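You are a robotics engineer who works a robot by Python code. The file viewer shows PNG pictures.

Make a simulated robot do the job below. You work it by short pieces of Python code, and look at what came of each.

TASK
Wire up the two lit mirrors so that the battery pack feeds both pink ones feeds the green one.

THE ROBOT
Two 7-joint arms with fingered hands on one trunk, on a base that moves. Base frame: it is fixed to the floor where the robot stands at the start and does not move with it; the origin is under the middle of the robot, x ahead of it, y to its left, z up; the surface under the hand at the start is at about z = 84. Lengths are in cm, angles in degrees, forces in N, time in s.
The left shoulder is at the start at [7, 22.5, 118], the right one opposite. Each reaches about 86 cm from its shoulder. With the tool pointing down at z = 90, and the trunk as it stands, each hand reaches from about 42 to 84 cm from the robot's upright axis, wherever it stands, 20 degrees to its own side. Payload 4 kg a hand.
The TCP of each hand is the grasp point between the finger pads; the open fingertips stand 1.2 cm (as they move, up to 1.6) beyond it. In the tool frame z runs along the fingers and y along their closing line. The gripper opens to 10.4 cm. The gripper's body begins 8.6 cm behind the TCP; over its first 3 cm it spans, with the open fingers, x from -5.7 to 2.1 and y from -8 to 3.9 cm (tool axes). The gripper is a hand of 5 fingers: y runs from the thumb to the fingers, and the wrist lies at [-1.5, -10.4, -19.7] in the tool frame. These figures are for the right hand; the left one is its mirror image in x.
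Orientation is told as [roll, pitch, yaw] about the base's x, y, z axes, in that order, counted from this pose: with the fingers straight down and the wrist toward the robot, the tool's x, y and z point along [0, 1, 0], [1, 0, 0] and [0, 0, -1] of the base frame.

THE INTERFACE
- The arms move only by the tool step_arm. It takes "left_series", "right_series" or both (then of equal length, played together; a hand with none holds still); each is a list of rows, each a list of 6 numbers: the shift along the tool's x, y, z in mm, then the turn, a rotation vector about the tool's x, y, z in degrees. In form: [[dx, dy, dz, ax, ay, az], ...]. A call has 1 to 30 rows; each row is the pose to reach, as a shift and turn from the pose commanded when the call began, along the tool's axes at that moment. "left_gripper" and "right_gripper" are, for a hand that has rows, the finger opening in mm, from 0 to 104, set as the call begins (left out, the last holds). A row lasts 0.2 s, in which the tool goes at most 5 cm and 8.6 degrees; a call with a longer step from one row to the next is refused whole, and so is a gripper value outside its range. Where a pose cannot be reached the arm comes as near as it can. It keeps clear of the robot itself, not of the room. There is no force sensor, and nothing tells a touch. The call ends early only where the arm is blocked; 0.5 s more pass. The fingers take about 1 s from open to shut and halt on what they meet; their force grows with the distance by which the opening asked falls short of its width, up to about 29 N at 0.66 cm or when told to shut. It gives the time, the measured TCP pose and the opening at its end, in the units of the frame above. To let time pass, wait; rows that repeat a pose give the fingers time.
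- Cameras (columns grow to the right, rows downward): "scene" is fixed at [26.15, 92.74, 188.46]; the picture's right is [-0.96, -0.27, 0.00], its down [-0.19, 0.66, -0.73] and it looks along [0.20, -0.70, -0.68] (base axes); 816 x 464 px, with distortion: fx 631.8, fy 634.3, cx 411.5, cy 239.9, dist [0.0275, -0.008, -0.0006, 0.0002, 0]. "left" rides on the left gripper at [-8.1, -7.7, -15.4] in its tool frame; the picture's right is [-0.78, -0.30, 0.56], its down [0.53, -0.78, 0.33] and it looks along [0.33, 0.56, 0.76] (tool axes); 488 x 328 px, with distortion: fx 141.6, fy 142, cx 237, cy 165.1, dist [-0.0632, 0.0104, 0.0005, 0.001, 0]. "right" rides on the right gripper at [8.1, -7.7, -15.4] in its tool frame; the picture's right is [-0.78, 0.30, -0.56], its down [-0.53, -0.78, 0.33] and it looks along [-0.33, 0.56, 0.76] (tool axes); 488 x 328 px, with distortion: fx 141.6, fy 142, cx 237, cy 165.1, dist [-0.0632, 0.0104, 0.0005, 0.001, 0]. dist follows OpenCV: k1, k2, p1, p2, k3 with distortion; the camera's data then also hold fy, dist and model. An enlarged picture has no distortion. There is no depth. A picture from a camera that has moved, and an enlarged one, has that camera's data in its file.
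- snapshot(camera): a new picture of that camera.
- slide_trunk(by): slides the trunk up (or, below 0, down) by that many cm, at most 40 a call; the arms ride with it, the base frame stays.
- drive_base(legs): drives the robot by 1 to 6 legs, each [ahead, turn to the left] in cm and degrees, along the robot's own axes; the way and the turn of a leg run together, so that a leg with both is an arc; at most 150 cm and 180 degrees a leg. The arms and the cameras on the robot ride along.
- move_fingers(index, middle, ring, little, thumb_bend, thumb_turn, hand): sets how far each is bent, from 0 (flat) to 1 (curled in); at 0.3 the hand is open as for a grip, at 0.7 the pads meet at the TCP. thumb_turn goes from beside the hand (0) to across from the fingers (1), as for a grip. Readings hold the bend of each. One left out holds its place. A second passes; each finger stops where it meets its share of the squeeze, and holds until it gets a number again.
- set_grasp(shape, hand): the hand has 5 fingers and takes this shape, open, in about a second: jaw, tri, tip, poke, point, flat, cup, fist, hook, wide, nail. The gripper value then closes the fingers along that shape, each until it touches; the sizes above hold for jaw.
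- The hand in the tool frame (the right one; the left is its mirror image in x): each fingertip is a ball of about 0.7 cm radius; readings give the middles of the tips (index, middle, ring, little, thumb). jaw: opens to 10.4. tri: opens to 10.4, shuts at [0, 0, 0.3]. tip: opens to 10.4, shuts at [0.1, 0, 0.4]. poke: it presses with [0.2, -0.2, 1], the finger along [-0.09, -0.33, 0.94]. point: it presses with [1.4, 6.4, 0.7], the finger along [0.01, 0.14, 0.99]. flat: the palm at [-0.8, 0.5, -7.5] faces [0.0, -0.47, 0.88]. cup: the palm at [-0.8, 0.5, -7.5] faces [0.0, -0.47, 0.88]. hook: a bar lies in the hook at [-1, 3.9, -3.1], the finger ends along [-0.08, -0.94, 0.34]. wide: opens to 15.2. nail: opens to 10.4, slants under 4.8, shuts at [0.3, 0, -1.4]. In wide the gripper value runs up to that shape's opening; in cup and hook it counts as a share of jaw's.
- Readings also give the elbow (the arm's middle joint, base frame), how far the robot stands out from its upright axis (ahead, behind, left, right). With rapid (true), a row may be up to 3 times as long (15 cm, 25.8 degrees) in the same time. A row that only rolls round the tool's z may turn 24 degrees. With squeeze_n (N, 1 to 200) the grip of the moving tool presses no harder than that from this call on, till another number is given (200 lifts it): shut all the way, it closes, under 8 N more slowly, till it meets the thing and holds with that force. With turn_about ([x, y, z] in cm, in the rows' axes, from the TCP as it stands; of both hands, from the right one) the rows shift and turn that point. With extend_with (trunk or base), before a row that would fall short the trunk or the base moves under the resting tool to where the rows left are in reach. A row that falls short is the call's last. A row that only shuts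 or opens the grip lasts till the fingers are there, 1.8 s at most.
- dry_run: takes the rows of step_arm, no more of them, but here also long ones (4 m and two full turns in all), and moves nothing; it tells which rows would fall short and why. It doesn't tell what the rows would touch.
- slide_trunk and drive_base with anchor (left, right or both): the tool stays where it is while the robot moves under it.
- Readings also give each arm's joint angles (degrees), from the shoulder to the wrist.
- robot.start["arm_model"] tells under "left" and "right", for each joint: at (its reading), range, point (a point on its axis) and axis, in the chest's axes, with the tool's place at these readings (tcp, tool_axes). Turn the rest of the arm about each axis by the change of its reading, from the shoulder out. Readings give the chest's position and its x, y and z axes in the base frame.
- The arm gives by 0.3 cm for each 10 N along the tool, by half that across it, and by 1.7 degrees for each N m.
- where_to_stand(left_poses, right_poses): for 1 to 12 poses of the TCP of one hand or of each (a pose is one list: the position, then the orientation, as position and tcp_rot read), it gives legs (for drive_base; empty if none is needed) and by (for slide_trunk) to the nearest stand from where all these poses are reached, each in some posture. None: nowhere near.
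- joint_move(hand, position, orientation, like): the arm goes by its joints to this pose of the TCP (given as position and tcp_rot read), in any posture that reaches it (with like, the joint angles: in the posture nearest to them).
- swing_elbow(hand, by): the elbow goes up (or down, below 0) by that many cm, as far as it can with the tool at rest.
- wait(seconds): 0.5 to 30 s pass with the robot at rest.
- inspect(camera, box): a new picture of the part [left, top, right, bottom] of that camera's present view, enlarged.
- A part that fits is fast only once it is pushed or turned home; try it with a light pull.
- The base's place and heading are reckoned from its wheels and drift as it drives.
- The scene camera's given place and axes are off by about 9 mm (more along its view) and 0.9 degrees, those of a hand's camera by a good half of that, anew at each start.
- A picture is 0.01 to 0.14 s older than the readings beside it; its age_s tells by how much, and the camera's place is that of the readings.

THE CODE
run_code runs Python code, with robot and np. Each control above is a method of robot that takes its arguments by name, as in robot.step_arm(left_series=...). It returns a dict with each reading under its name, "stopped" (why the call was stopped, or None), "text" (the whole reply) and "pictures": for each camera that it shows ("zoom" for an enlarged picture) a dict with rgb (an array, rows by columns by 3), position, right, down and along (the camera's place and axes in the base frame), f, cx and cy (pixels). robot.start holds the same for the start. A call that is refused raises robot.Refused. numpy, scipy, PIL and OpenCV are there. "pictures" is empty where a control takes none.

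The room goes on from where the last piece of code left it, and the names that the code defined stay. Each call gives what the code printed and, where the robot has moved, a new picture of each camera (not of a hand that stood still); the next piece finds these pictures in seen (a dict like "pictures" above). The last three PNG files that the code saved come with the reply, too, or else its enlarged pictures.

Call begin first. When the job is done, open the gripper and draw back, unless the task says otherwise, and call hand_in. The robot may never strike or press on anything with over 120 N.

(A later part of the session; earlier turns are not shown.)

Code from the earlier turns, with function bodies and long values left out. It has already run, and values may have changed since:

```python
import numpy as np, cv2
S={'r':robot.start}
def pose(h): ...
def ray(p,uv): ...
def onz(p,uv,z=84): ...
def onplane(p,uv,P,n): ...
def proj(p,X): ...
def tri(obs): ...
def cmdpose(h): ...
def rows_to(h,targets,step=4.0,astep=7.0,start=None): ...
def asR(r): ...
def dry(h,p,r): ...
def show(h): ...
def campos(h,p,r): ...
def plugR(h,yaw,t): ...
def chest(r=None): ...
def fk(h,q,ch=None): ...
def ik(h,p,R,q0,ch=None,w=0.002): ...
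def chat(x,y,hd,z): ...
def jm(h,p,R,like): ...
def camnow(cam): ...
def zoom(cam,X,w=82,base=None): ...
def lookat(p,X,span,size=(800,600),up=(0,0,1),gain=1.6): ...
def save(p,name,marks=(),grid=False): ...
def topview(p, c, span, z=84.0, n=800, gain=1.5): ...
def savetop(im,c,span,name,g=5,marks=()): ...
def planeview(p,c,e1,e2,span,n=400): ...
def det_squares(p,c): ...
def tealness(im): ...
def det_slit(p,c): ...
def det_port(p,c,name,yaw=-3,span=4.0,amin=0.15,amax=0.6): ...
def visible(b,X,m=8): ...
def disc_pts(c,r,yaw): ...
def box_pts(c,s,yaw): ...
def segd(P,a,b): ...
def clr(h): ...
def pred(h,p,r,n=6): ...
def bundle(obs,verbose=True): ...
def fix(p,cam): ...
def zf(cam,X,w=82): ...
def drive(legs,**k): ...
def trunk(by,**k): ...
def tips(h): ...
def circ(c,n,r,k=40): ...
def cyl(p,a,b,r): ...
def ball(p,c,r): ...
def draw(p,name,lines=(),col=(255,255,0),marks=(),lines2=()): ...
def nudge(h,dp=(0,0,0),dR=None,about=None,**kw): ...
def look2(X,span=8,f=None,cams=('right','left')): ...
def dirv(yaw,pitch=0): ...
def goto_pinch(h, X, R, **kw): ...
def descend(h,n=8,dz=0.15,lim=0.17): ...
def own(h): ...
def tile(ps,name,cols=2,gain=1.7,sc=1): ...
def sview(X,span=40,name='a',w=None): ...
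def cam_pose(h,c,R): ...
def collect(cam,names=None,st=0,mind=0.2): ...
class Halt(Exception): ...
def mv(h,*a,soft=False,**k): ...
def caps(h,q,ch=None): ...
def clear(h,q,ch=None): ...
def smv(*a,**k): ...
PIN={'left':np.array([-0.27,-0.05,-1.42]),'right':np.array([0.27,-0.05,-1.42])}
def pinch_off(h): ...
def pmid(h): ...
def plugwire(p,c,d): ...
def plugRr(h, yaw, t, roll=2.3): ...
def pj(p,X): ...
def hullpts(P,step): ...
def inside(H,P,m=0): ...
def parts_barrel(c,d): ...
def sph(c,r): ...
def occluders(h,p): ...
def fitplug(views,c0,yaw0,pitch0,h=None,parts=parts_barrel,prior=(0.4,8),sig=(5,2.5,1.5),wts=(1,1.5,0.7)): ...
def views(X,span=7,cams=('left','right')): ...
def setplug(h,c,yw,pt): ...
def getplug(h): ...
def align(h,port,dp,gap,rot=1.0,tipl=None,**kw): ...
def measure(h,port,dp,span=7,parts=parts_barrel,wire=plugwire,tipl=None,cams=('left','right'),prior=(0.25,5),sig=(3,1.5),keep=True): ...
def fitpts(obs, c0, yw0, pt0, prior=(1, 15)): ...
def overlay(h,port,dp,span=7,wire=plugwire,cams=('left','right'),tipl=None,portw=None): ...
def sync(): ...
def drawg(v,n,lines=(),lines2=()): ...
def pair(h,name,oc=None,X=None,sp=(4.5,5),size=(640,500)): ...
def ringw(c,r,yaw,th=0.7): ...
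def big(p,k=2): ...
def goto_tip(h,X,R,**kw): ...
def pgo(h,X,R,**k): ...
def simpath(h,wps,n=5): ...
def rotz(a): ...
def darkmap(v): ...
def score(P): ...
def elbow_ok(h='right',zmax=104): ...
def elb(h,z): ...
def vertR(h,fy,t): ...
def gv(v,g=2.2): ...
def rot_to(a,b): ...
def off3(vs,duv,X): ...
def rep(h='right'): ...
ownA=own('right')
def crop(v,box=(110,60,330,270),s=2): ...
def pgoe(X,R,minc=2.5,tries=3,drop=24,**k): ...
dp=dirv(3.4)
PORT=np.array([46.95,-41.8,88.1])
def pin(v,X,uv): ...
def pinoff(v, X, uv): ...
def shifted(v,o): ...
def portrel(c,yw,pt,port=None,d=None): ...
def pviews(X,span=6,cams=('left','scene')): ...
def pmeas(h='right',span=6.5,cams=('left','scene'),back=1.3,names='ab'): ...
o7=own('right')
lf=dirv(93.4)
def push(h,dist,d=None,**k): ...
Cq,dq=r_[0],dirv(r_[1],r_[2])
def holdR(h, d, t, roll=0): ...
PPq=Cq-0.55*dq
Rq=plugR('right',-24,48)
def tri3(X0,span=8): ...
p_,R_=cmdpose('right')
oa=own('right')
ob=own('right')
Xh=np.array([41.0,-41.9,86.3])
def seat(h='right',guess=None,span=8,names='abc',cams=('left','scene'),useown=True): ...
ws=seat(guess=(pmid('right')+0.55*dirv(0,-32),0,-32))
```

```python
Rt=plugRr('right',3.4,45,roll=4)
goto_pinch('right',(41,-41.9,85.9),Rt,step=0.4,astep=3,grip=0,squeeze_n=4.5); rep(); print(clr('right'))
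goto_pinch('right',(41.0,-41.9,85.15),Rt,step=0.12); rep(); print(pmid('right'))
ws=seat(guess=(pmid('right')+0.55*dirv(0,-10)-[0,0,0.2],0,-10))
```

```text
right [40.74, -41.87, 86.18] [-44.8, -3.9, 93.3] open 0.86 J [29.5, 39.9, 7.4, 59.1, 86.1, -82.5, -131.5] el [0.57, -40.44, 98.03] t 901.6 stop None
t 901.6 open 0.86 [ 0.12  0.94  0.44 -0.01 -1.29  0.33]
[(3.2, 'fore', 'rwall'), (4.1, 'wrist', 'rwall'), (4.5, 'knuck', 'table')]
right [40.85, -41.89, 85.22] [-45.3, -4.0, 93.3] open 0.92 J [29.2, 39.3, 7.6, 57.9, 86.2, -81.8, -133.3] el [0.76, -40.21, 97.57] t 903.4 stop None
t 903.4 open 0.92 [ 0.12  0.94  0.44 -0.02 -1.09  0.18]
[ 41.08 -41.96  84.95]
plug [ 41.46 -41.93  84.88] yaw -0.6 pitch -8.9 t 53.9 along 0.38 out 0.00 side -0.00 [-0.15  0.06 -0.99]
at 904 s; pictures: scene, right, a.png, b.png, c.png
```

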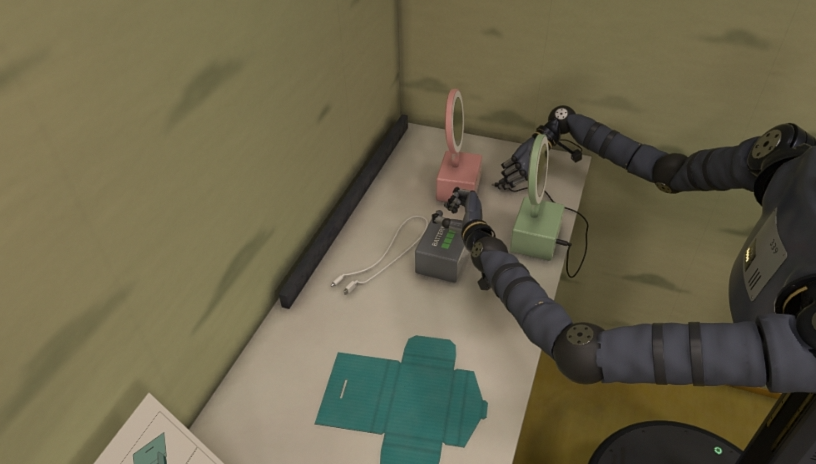

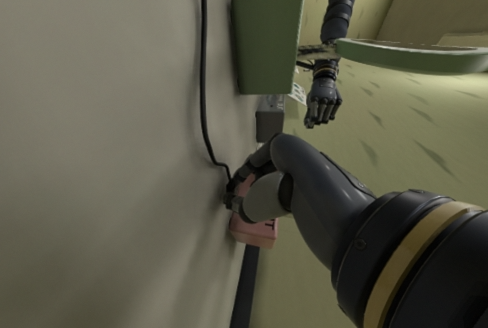

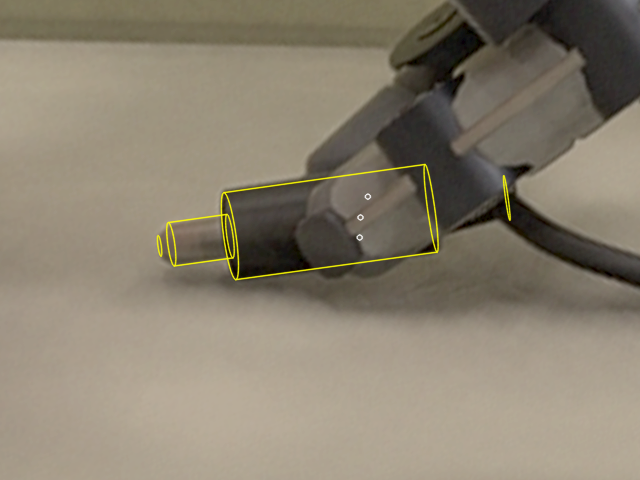

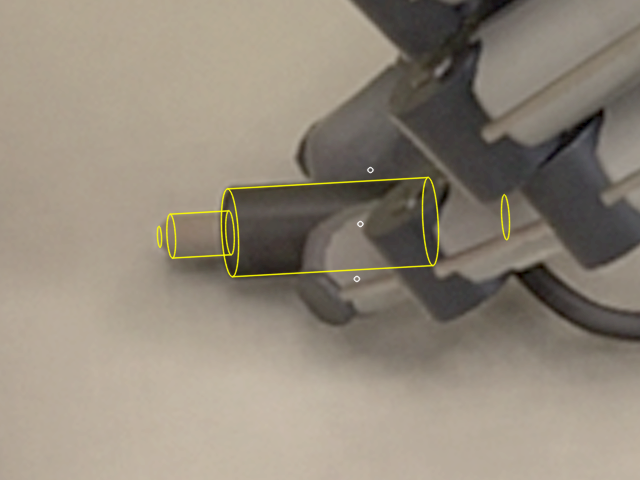

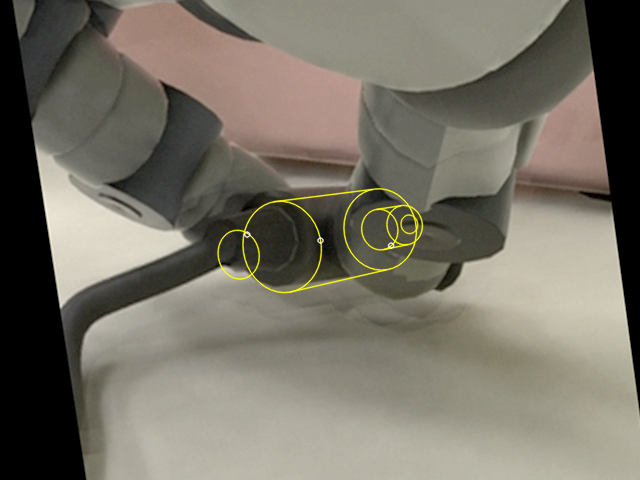

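```python
e0=cmdpose('right')[0]-pose('right')[0]
for i in range(3):
    nudge('right',[0,0,-0.15],quiet=True); print(np.round(cmdpose('right')[0]-pose('right')[0],2),pmid('right')); rep()
ws=seat(guess=(np.array([41.46,-41.93,84.75]),0,-3))
```

```text
[-0.06  0.02  0.08] [ 41.08 -41.85  84.84]
t 904.6 open 0.93 [ 0.12  0.94  0.44 -0.02 -1.09  0.18]
[-0.09 -0.1  -0.16] [ 41.11 -41.73  84.93]
t 905.5 open 0.92 [ 0.12  0.94  0.44 -0.14 -1.09  0.25]
[-0.08 -0.09 -0.3 ] [ 41.1  -41.74  84.92]
t 906.2 open 0.89 [ 0.12  0.94  0.44 -0.14 -1.09  0.25]
plug [ 41.48 -41.84  84.78] yaw -1.2 pitch -4.0 t 49.2 along 0.39 out 0.10 side -0.14 [-0.07  0.06 -1.  ]
at 906 s; pictures: scene, a.png, b.png, c.png
```

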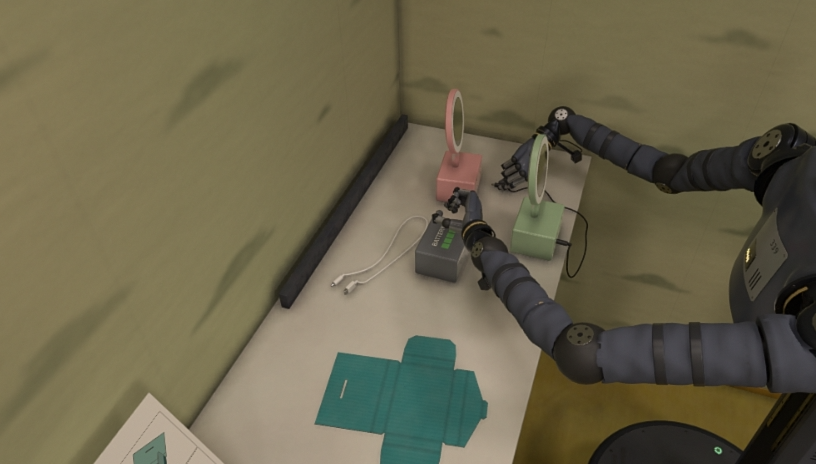

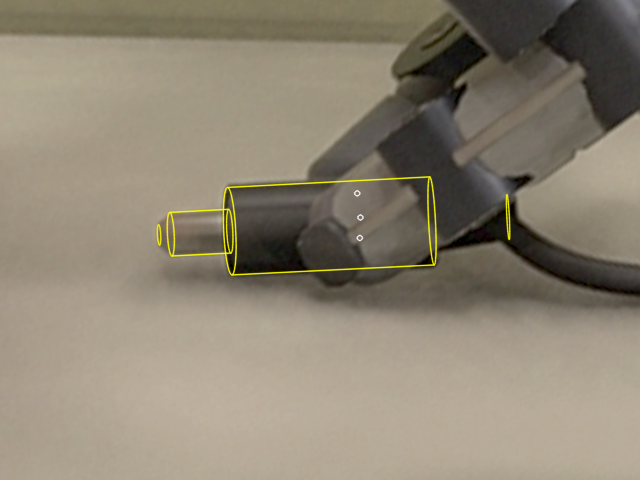

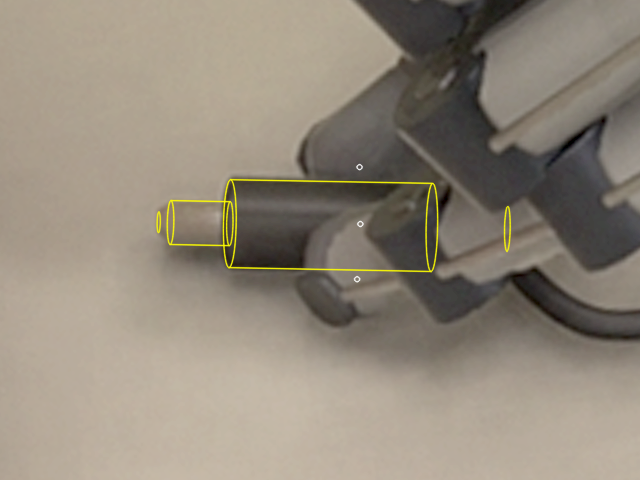

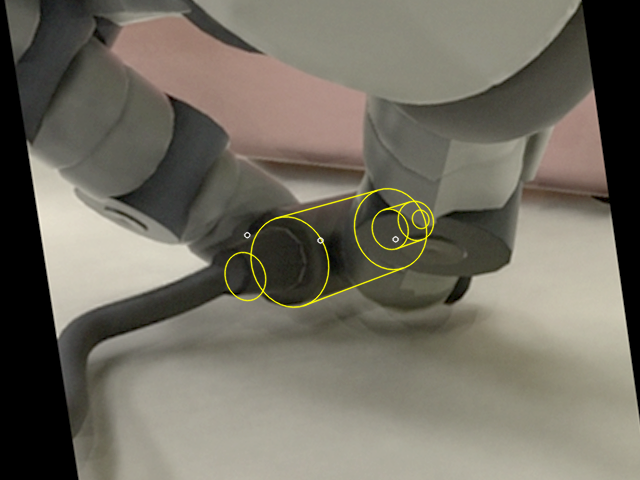

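```python
nudge('right',[0,0,0.35],quiet=True)
nudge('right',[0,0,0.0],quiet=True,grip=0,squeeze_n=7)
goto_pinch('right',(42.3,-42.05,88.1),plugRr('right',6.5,48,roll=-1),step=0.7,astep=3); rep(); print(clr('right'))
ws,e=pmeas(span=8,back=2.0)
oc=own('right'); tile([crop(o) for o in (o7,oc)],'c',cols=2)
```

```text
right [42.04, -42.04, 88.32] [-48.0, 1.0, 96.7] open 0.77 J [32.6, 40.6, 5.7, 59.4, 84.6, -83.2, -135.1] el [1.76, -40.76, 98.9] t 909.1 stop None
t 909.1 open 0.77 [ 0.08  0.91  0.37  0.04 -1.1   0.32]
[(3.5, 'fore', 'rwall'), (4.4, 'wrist', 'rwall'), (5.1, 'pip', 'pbase')]
gap 2.05 left -0.10 up -0.31 yaw 4.3 pitch -4.9
at 909 s; pictures: scene, right, a.png, b.png, c.png
```

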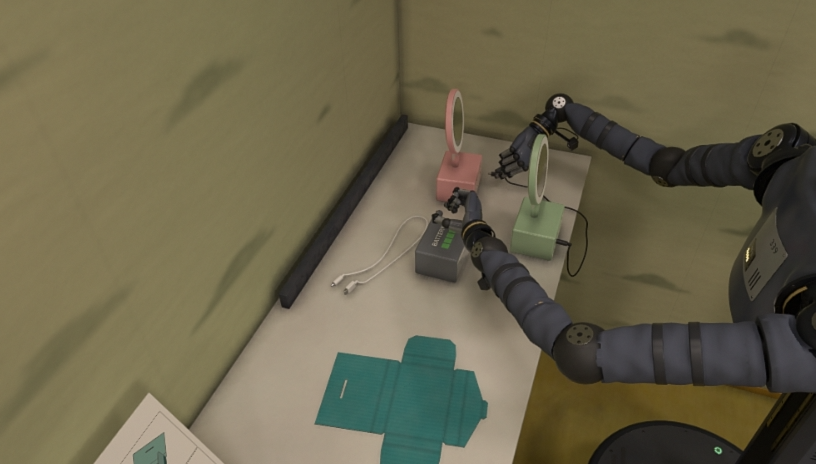

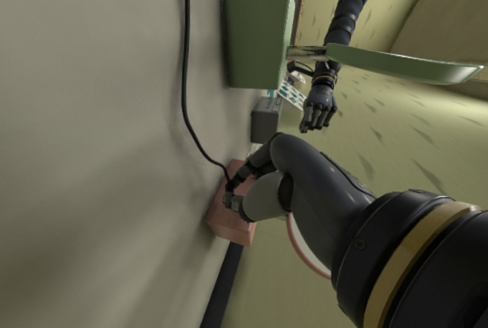

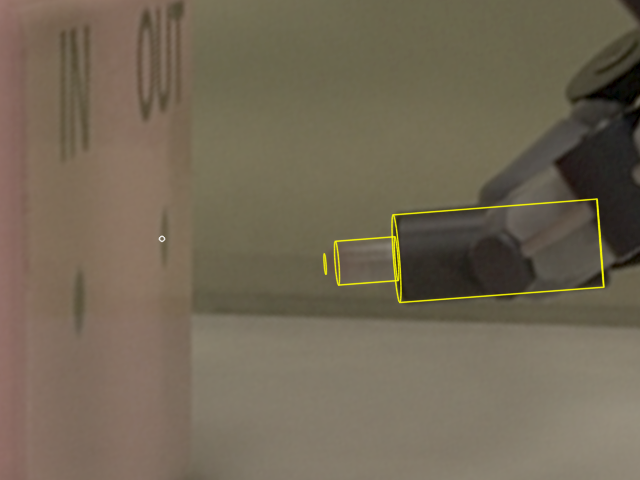

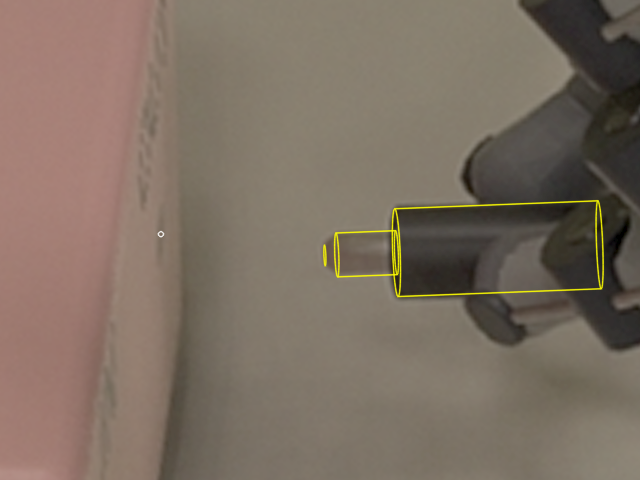

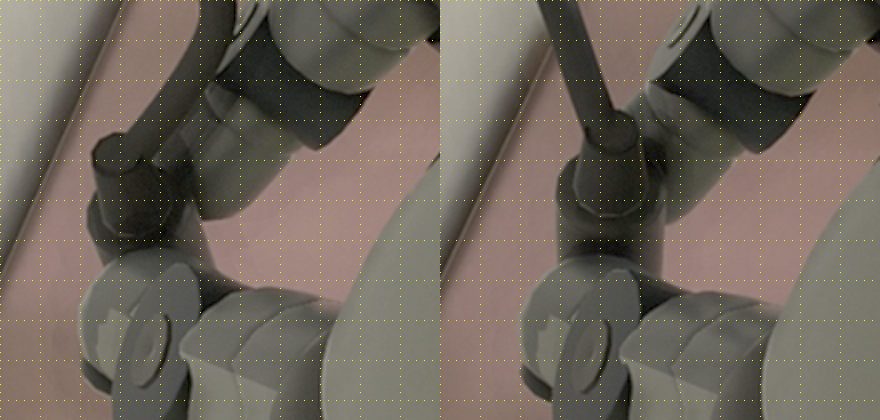

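```python
align('right',PORT,dp,0.9,rot=0.9,tipl=2.175,quiet=True)
ws,e=pmeas()
align('right',PORT,dp,0.3,rot=0.5,tipl=2.175,quiet=True)
ws,e=pmeas(); rep(); print(clr('right'))
```

```text
gap 0.94 left -0.12 up -0.13 yaw 1.7 pitch -0.9
gap 0.28 left 0.10 up 0.04 yaw 4.5 pitch -0.4
t 910.5 open 0.77 [ 0.08  0.91  0.37 -0.03 -1.1   0.28]
[(3.6, 'tips', 'pbase'), (3.8, 'fore', 'rwall'), (4.0, 'pip', 'pbase')]
at 911 s; pictures: scene, right, a.png, b.png
```

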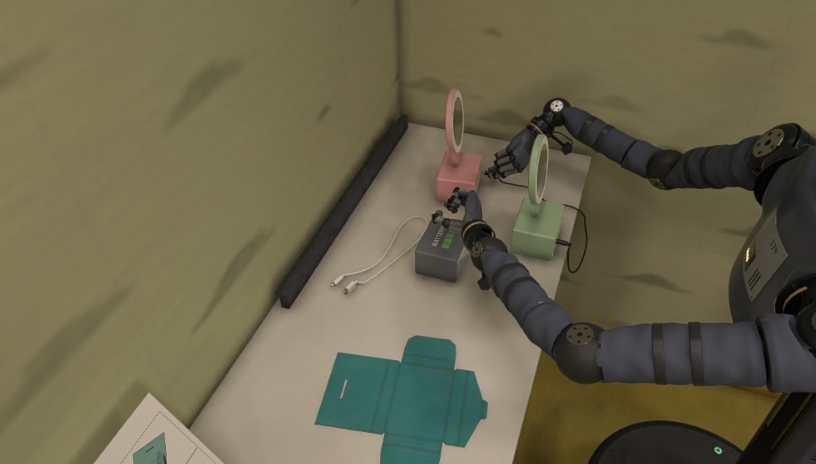

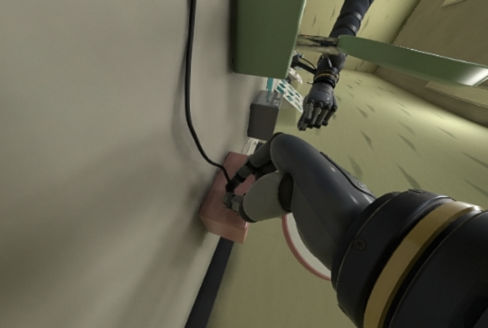

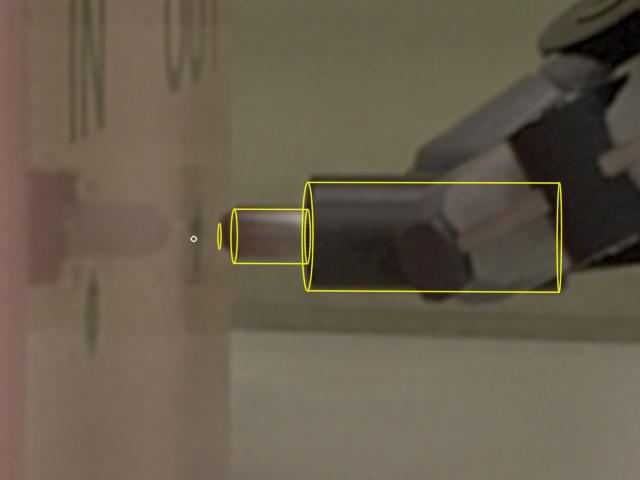

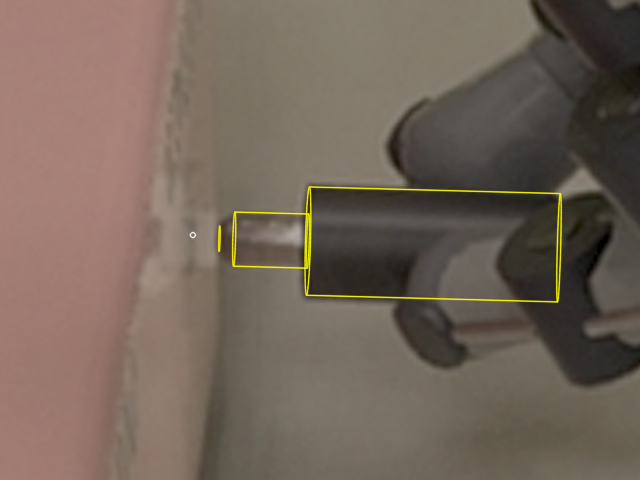

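```python
nudge('right',-0.08*lf-[0,0,0.06]+0.1*dp,quiet=True)
ws,e=pmeas(names='c')
push('right',0.55)
ws,e=pmeas()
```

```text
gap 0.12 left 0.10 up 0.05 yaw 5.8 pitch -0.1
cmd-meas along 0.09 [0.09 0.12 0.18]
t 912.7 open 0.79 [ 0.08  0.91  0.37  0.01 -1.1   0.21]
gap -0.17 left 0.13 up 0.07 yaw 8.5 pitch 1.6
at 913 s; pictures: scene, right, c.png, a.png, b.png
```

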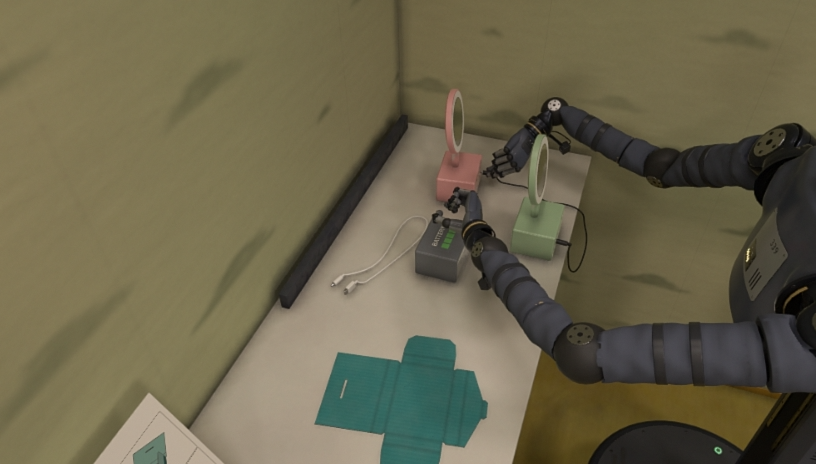

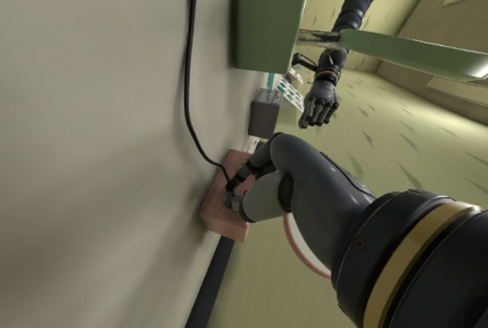

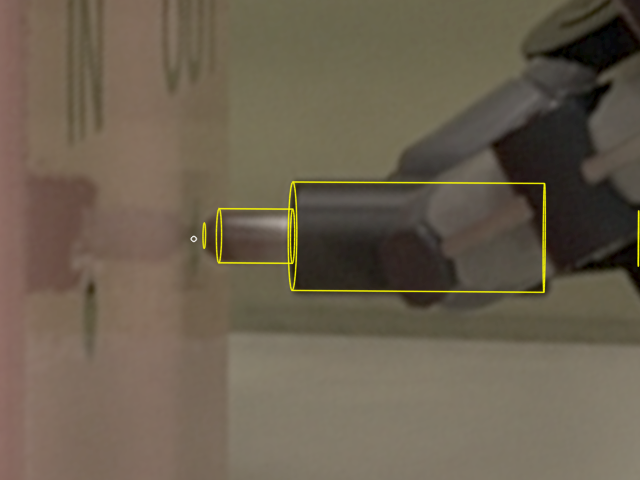

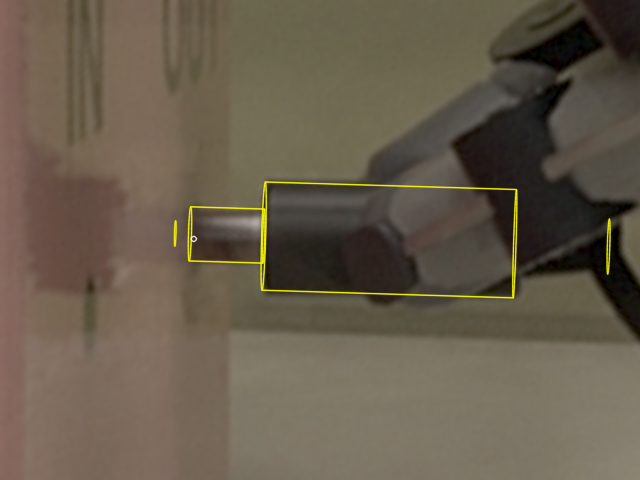

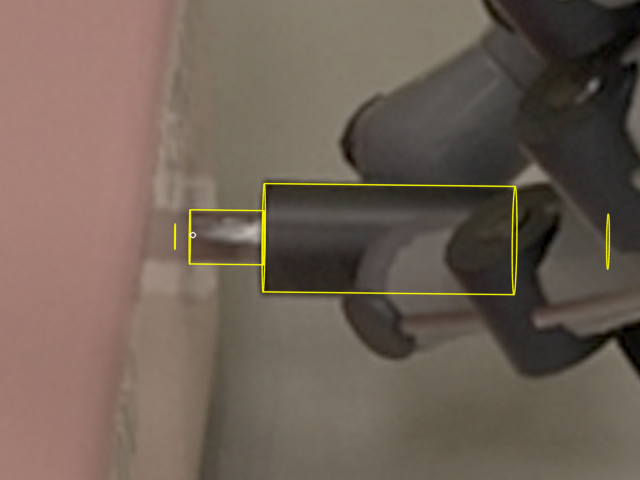

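```python
nudge('right',0.2*lf+[0,0,0.12],quiet=True)
ws,e=pmeas(names='c')
push('right',0.3)
ws,e=pmeas()
```

```text
gap -0.26 left 0.21 up 0.09 yaw 8.2 pitch 0.3
cmd-meas along 0.10 [ 0.09  0.12 -0.13]
t 913.8 open 0.83 [ 0.08  0.91  0.37  0.08 -1.12  0.21]
gap -0.30 left 0.18 up 0.08 yaw 4.6 pitch -3.1
at 914 s; pictures: scene, c.png, a.png, b.png
```

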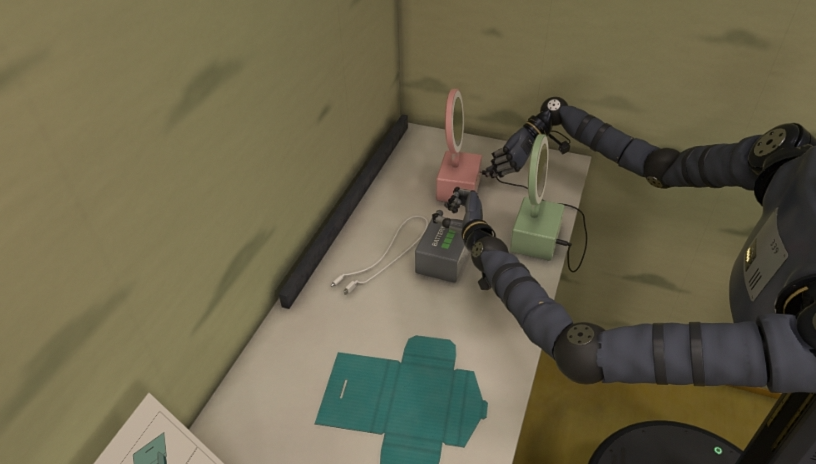

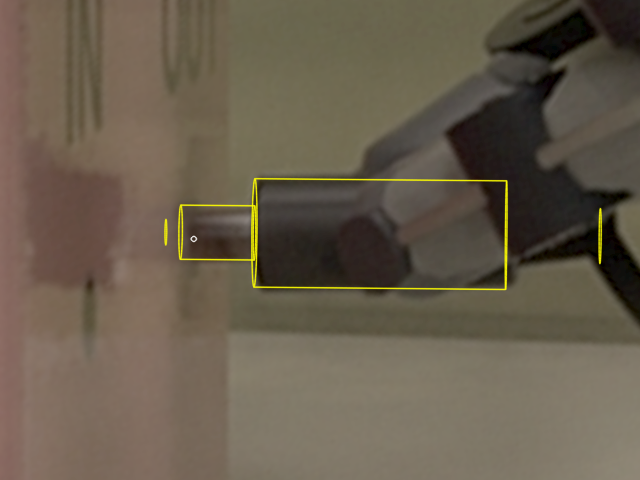

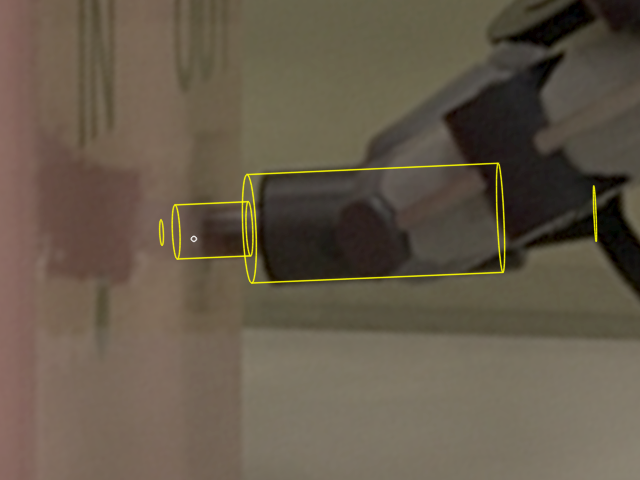

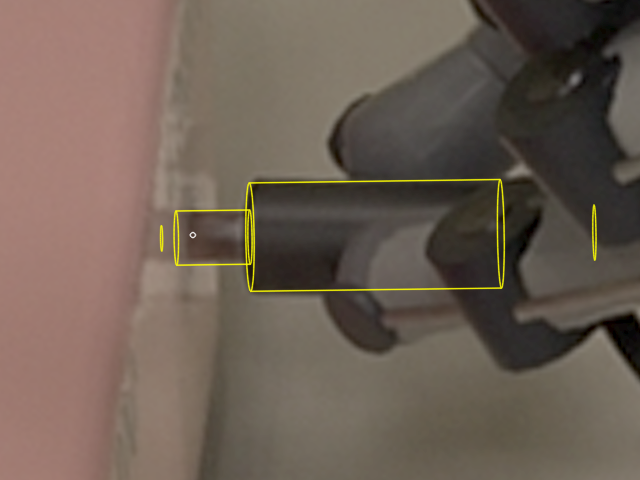

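```python
nudge('right',[0,0,-0.04],quiet=True)
push('right',0.4)
ws=pviews(PORT-1.3*dp,6.5)
for v,n in zip(ws,'ab'): draw(gv(v,1.2),n,marks=[PORT])
od=own('right'); tile([crop(o) for o in (oc,od)],'c',cols=2)
```

```text
cmd-meas along 0.46 [0.45 0.17 0.01]
t 915.0 open 0.76 [ 0.08  0.91  0.37  0.08 -1.13  0.33]
at 915 s; pictures: scene, a.png, b.png, c.png
```

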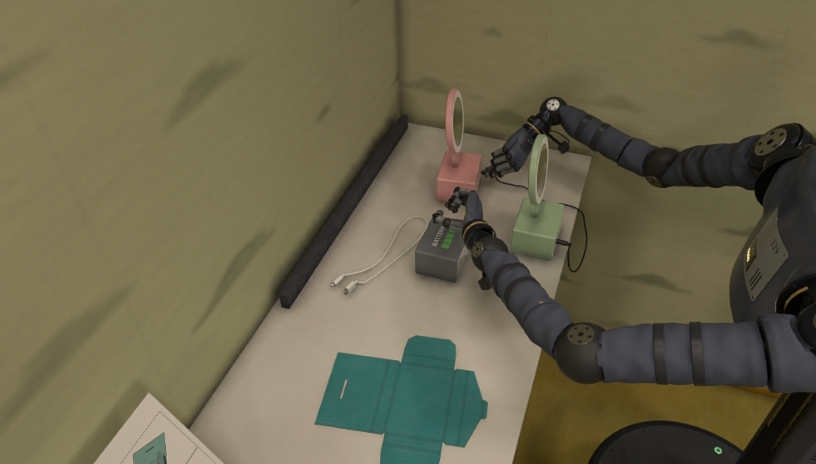

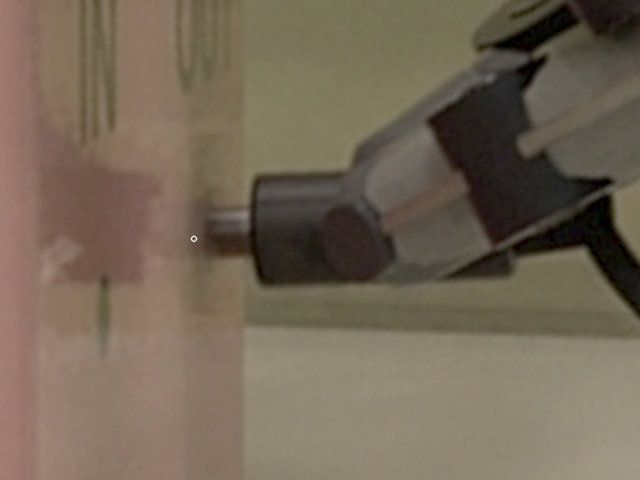

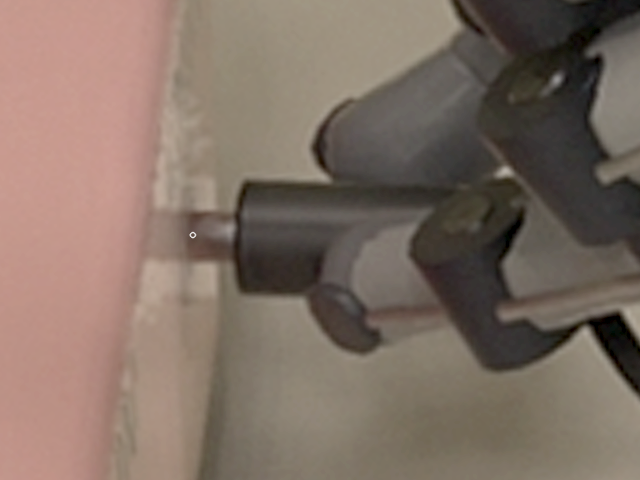

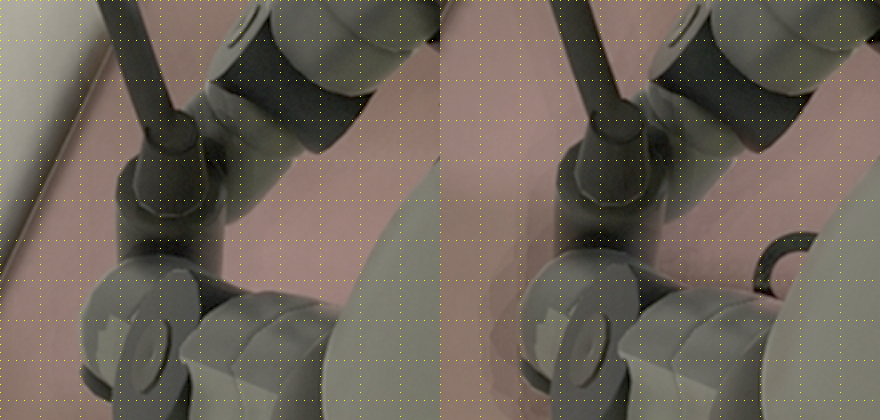

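```python
push('right',0.45,grip=0,squeeze_n=11)
ws=pviews(PORT-1.3*dp,6.5)
for v,n in zip(ws,'ab'): draw(gv(v,1.2),n,marks=[PORT])
oe=own('right'); tile([crop(o) for o in (od,oe)],'c',cols=2)
```

```text
cmd-meas along 0.50 [ 0.49  0.16 -0.06]
t 915.8 open 0.88 [ 0.35  0.83  0.36  0.17 -0.98  0.17]
at 916 s; pictures: scene, a.png, b.png, c.png
```

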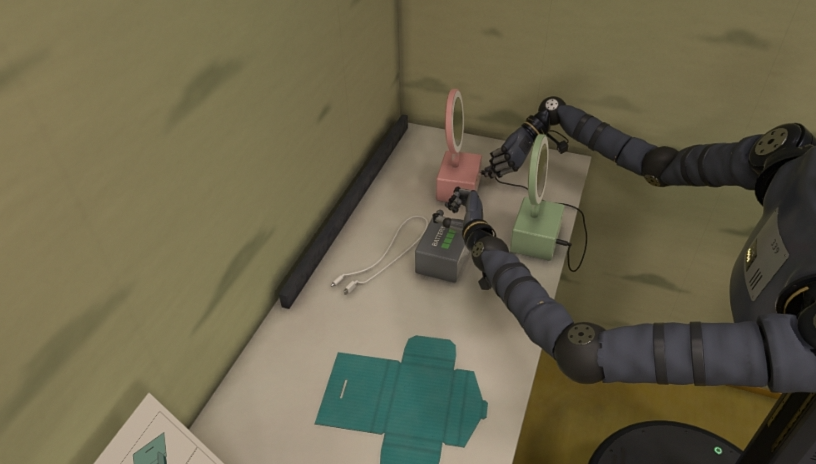

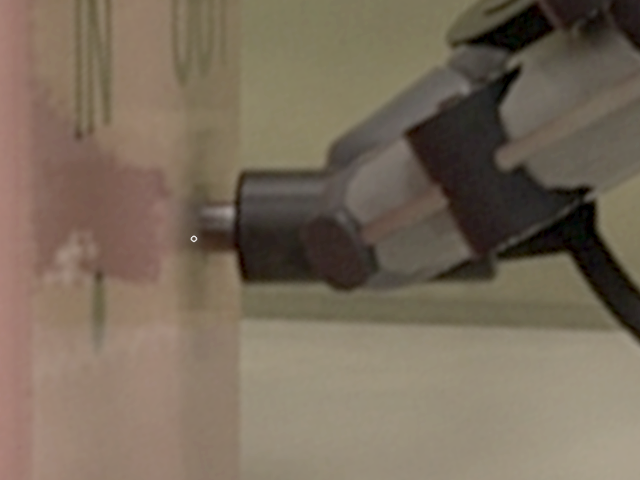

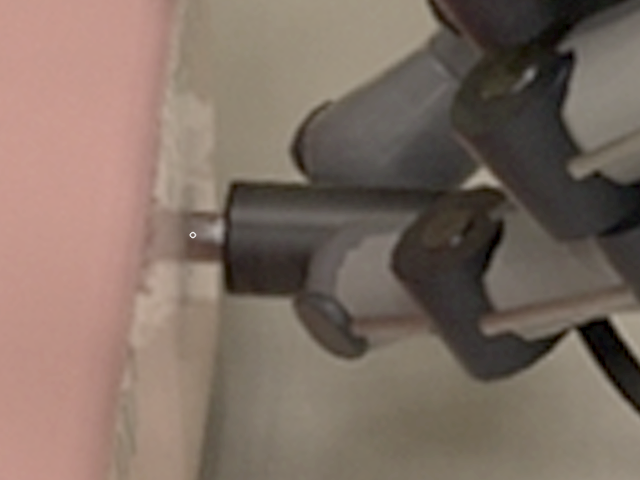

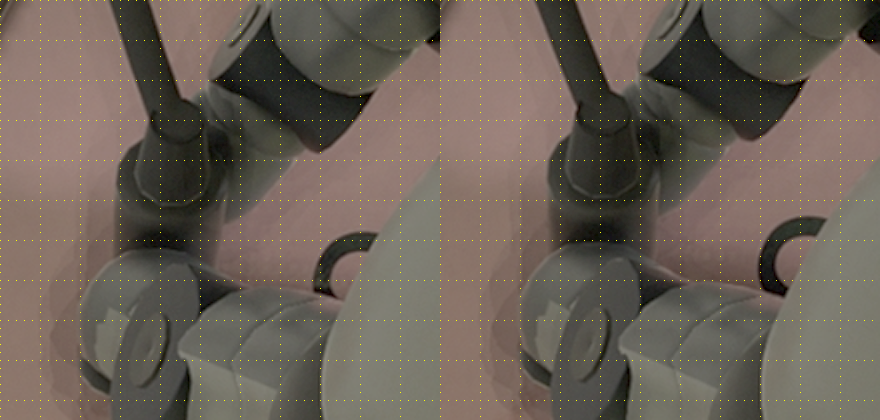

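```python
push('right',0.45)
ws=pviews(PORT-1.3*dp,6.5)
for v,n in zip(ws,'ab'): draw(gv(v,1.2),n,marks=[PORT])
of=own('right'); tile([crop(o) for o in (oe,of)],'c',cols=2)
```

```text
cmd-meas along 0.66 [0.64 0.31 0.03]
t 916.5 open 0.94 [ 0.35  0.83  0.36  0.17 -0.98  0.17]
at 916 s; pictures: scene, right, a.png, b.png, c.png
```

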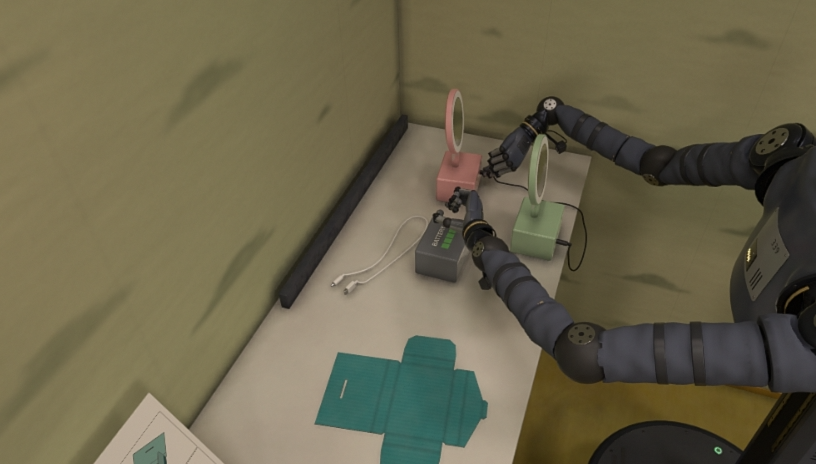

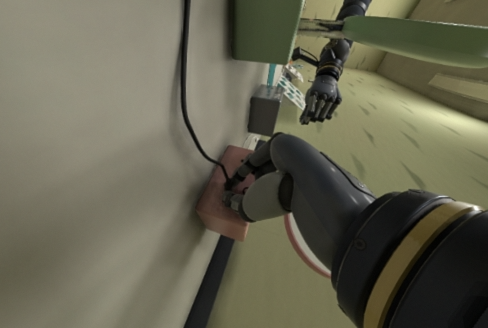

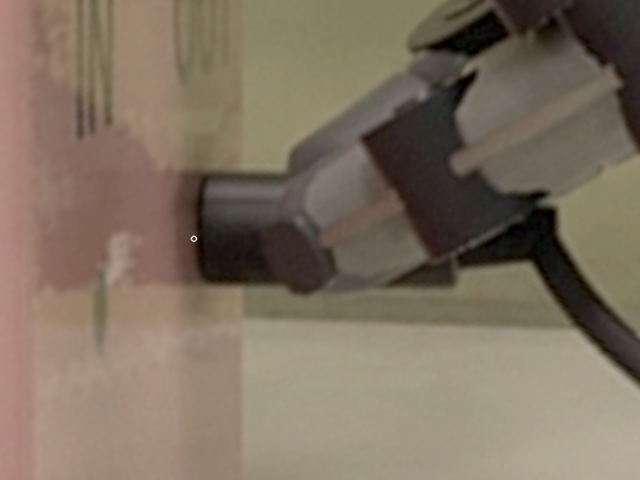

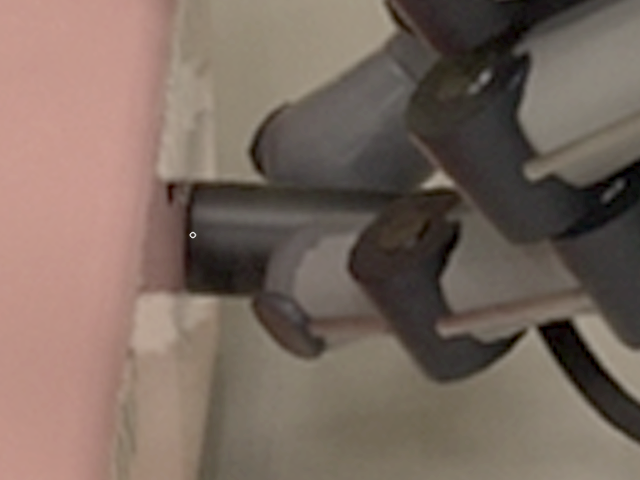

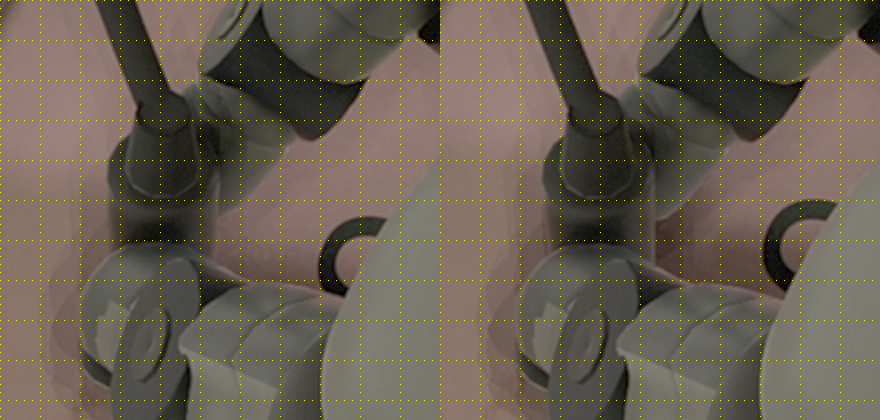

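```python
push('right',0.15)
w1=pviews(PORT-1.3*dp,6.5,cams=('scene',))
nudge('right',-0.15*lf,quiet=True)
push('right',-0.8)
w2=pviews(PORT-1.3*dp,6.5,cams=('scene',))
push('right',-0.3)
w3=pviews(PORT-1.3*dp,6.5,cams=('scene',))
tile(w1+w2+w3,'a',cols=3)
```

```text
cmd-meas along 0.49 [0.47 0.32 0.04]
t 916.9 open 0.98 [ 0.32  0.77  0.35  0.12 -1.13  0.24]
cmd-meas along -0.00 [-0.01  0.12 -0.  ]
t 918.5 open 0.89 [ 0.18  0.82  0.26 -0.02 -1.12  0.28]
cmd-meas along -0.17 [-0.18  0.06 -0.05]
t 919.4 open 0.78 [ 0.19  0.93  0.43 -0.02 -1.12  0.28]
at 919 s; pictures: scene, a.png
```

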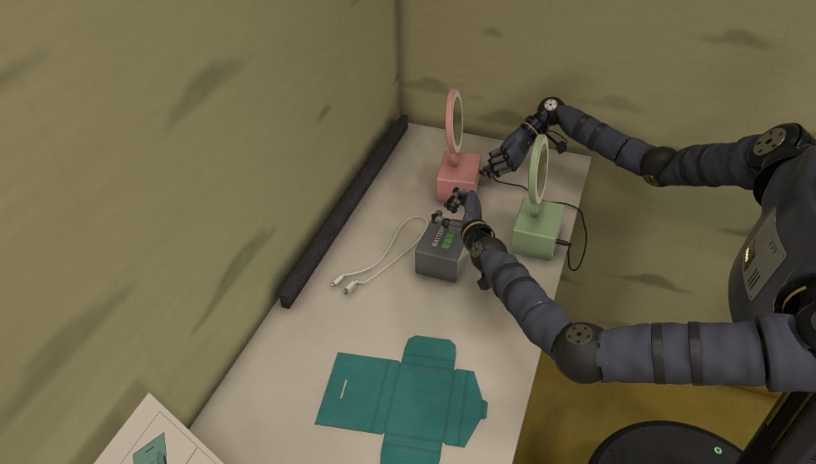

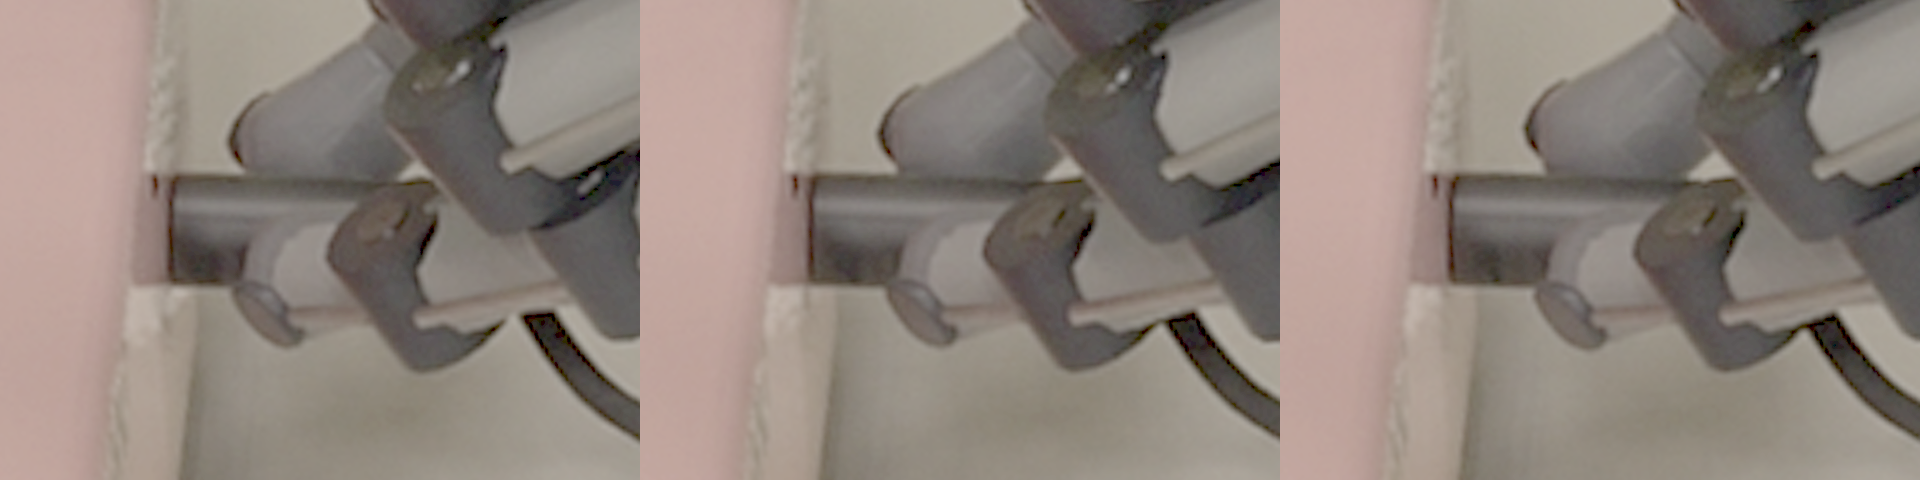

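```python
nudge('right',0.15*dp,quiet=True)
p_,R_=cmdpose('right'); mv('right',p_,R_,grip=25,squeeze_n=200,hold=5,quiet=True); rep()
nudge('right',-0.5*dp+[0,0,2.5],step=0.5,quiet=True)
pgoe((38,-42.5,96),plugR('right',-4,40),minc=2)
collect('right',names=['pIN'],st=8)
w1=pviews(PORT-2*dp,10)
v=lookat(zf('right',PORT+2*lf,w=100),PORT+2*lf,14,size=(640,480))
tile(w1+[v],'a',cols=3)
```

```text
t 922.0 open 2.61 [-0.03  2.03  0.42  0.05 -2.04  0.26]
right [37.93, -42.55, 96.22] [-40.3, -0.1, 85.9] open 2.61 J [26.3, 46.8, 10.5, 80.6, 82.8, -85.4, -105.8] el [-1.32, -43.6, 99.9] t 925.3 stop None
   clear [(4.8, 'fore', 'rwall'), (5.4, 'knuck', 'gring'), (5.7, 'wrist', 'rwall')]
right [('pIN', [46.52, -35.47, 88.26])]
at 925 s; pictures: scene, right, a.png
```

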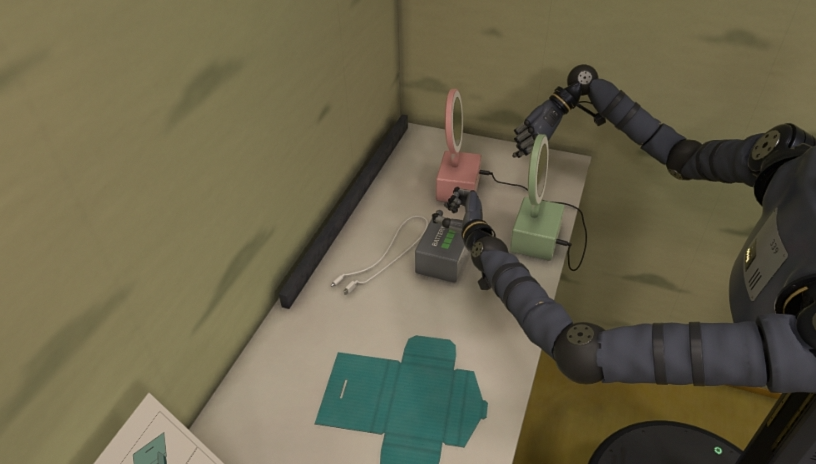

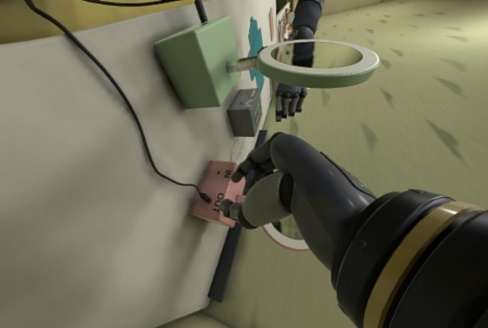

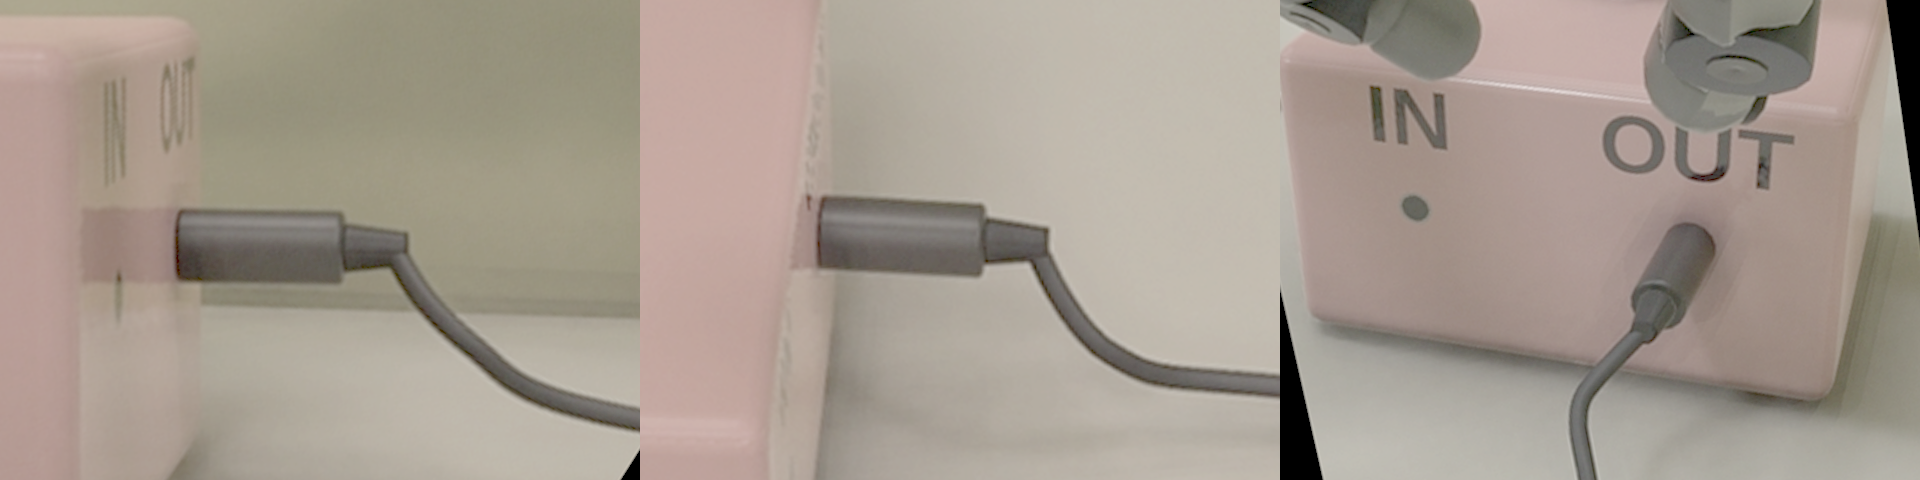

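```python
pINn=np.array([46.7,-35.35,88.1])
for t in (40,46,52):
  for roll in (0,8):
    R2=plugRr('right',3.4,t,roll=roll); P_=pINn-1.7*dp-R2@PIN['right']
    q,e_,pts=ik('right',P_,R2,S['r']['right_joint angles'])
    print(t,roll,np.round(q),[(float(a),b,c) for a,b,c in clear('right',q)])
bO=np.array([43.6,-13.9,88.15])
smv('left',cam_pose('left',(36,-2,92.5),plugR('left',-30,75)),plugR('left',-30,75),minc=3)
collect('left',names=['bOUT','bCH'],st=8)
z=zf('left',bO,w=82); v=lookat(z,bO,4,size=(800,600)); drawg(v,'a')
```

```text
40 0 [  37.   35.   -1.   63.   77.  -81. -119.] [(1.8, 'pip', 'pbase'), (2.4, 'thumb', 'pbase'), (2.5, 'tips', 'pbase')]
40 8 [  39.   34.    2.   57.   81.  -83. -122.] [(2.2, 'pip', 'pbase'), (2.3, 'tips', 'pbase'), (2.4, 'thumb', 'pbase')]
46 0 [  33.   35.    2.   67.   79.  -77. -123.] [(2.2, 'pip', 'pbase'), (2.5, 'tips', 'pbase'), (2.7, 'thumb', 'pbase')]
46 8 [  34.   34.    5.   61.   83.  -80. -125.] [(2.4, 'tips', 'pbase'), (2.5, 'pip', 'pbase'), (2.8, 'thumb', 'pbase')]
52 0 [  29.   34.    5.   69.   81.  -74. -128.] [(2.5, 'tips', 'pbase'), (2.6, 'pip', 'pbase'), (3.1, 'knuck', 'gbase')]
52 8 [  30.   33.    8.   64.   85.  -77. -130.] [(2.4, 'tips', 'pbase'), (2.9, 'pip', 'pbase'), (3.1, 'thumb', 'pbase')]
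left [47.12, -17.42, 95.87] [75.1, 0.2, -120.1] open 1.91 J [81.7, -0.1, -109.5, 56.5, 40.7, 14.0, -31.1] el [18.36, 24.22, 113.52] t 926.8 stop None
   clear [(3.6, 'thumb', 'bat'), (4.0, 'tips', 'bat'), (4.3, 'pip', 'bat')]
left [('bOUT', [43.69, -13.91, 87.96]), ('bCH', [44.1, -7.38, 87.94])]
at 927 s; pictures: scene, left, a.png
```

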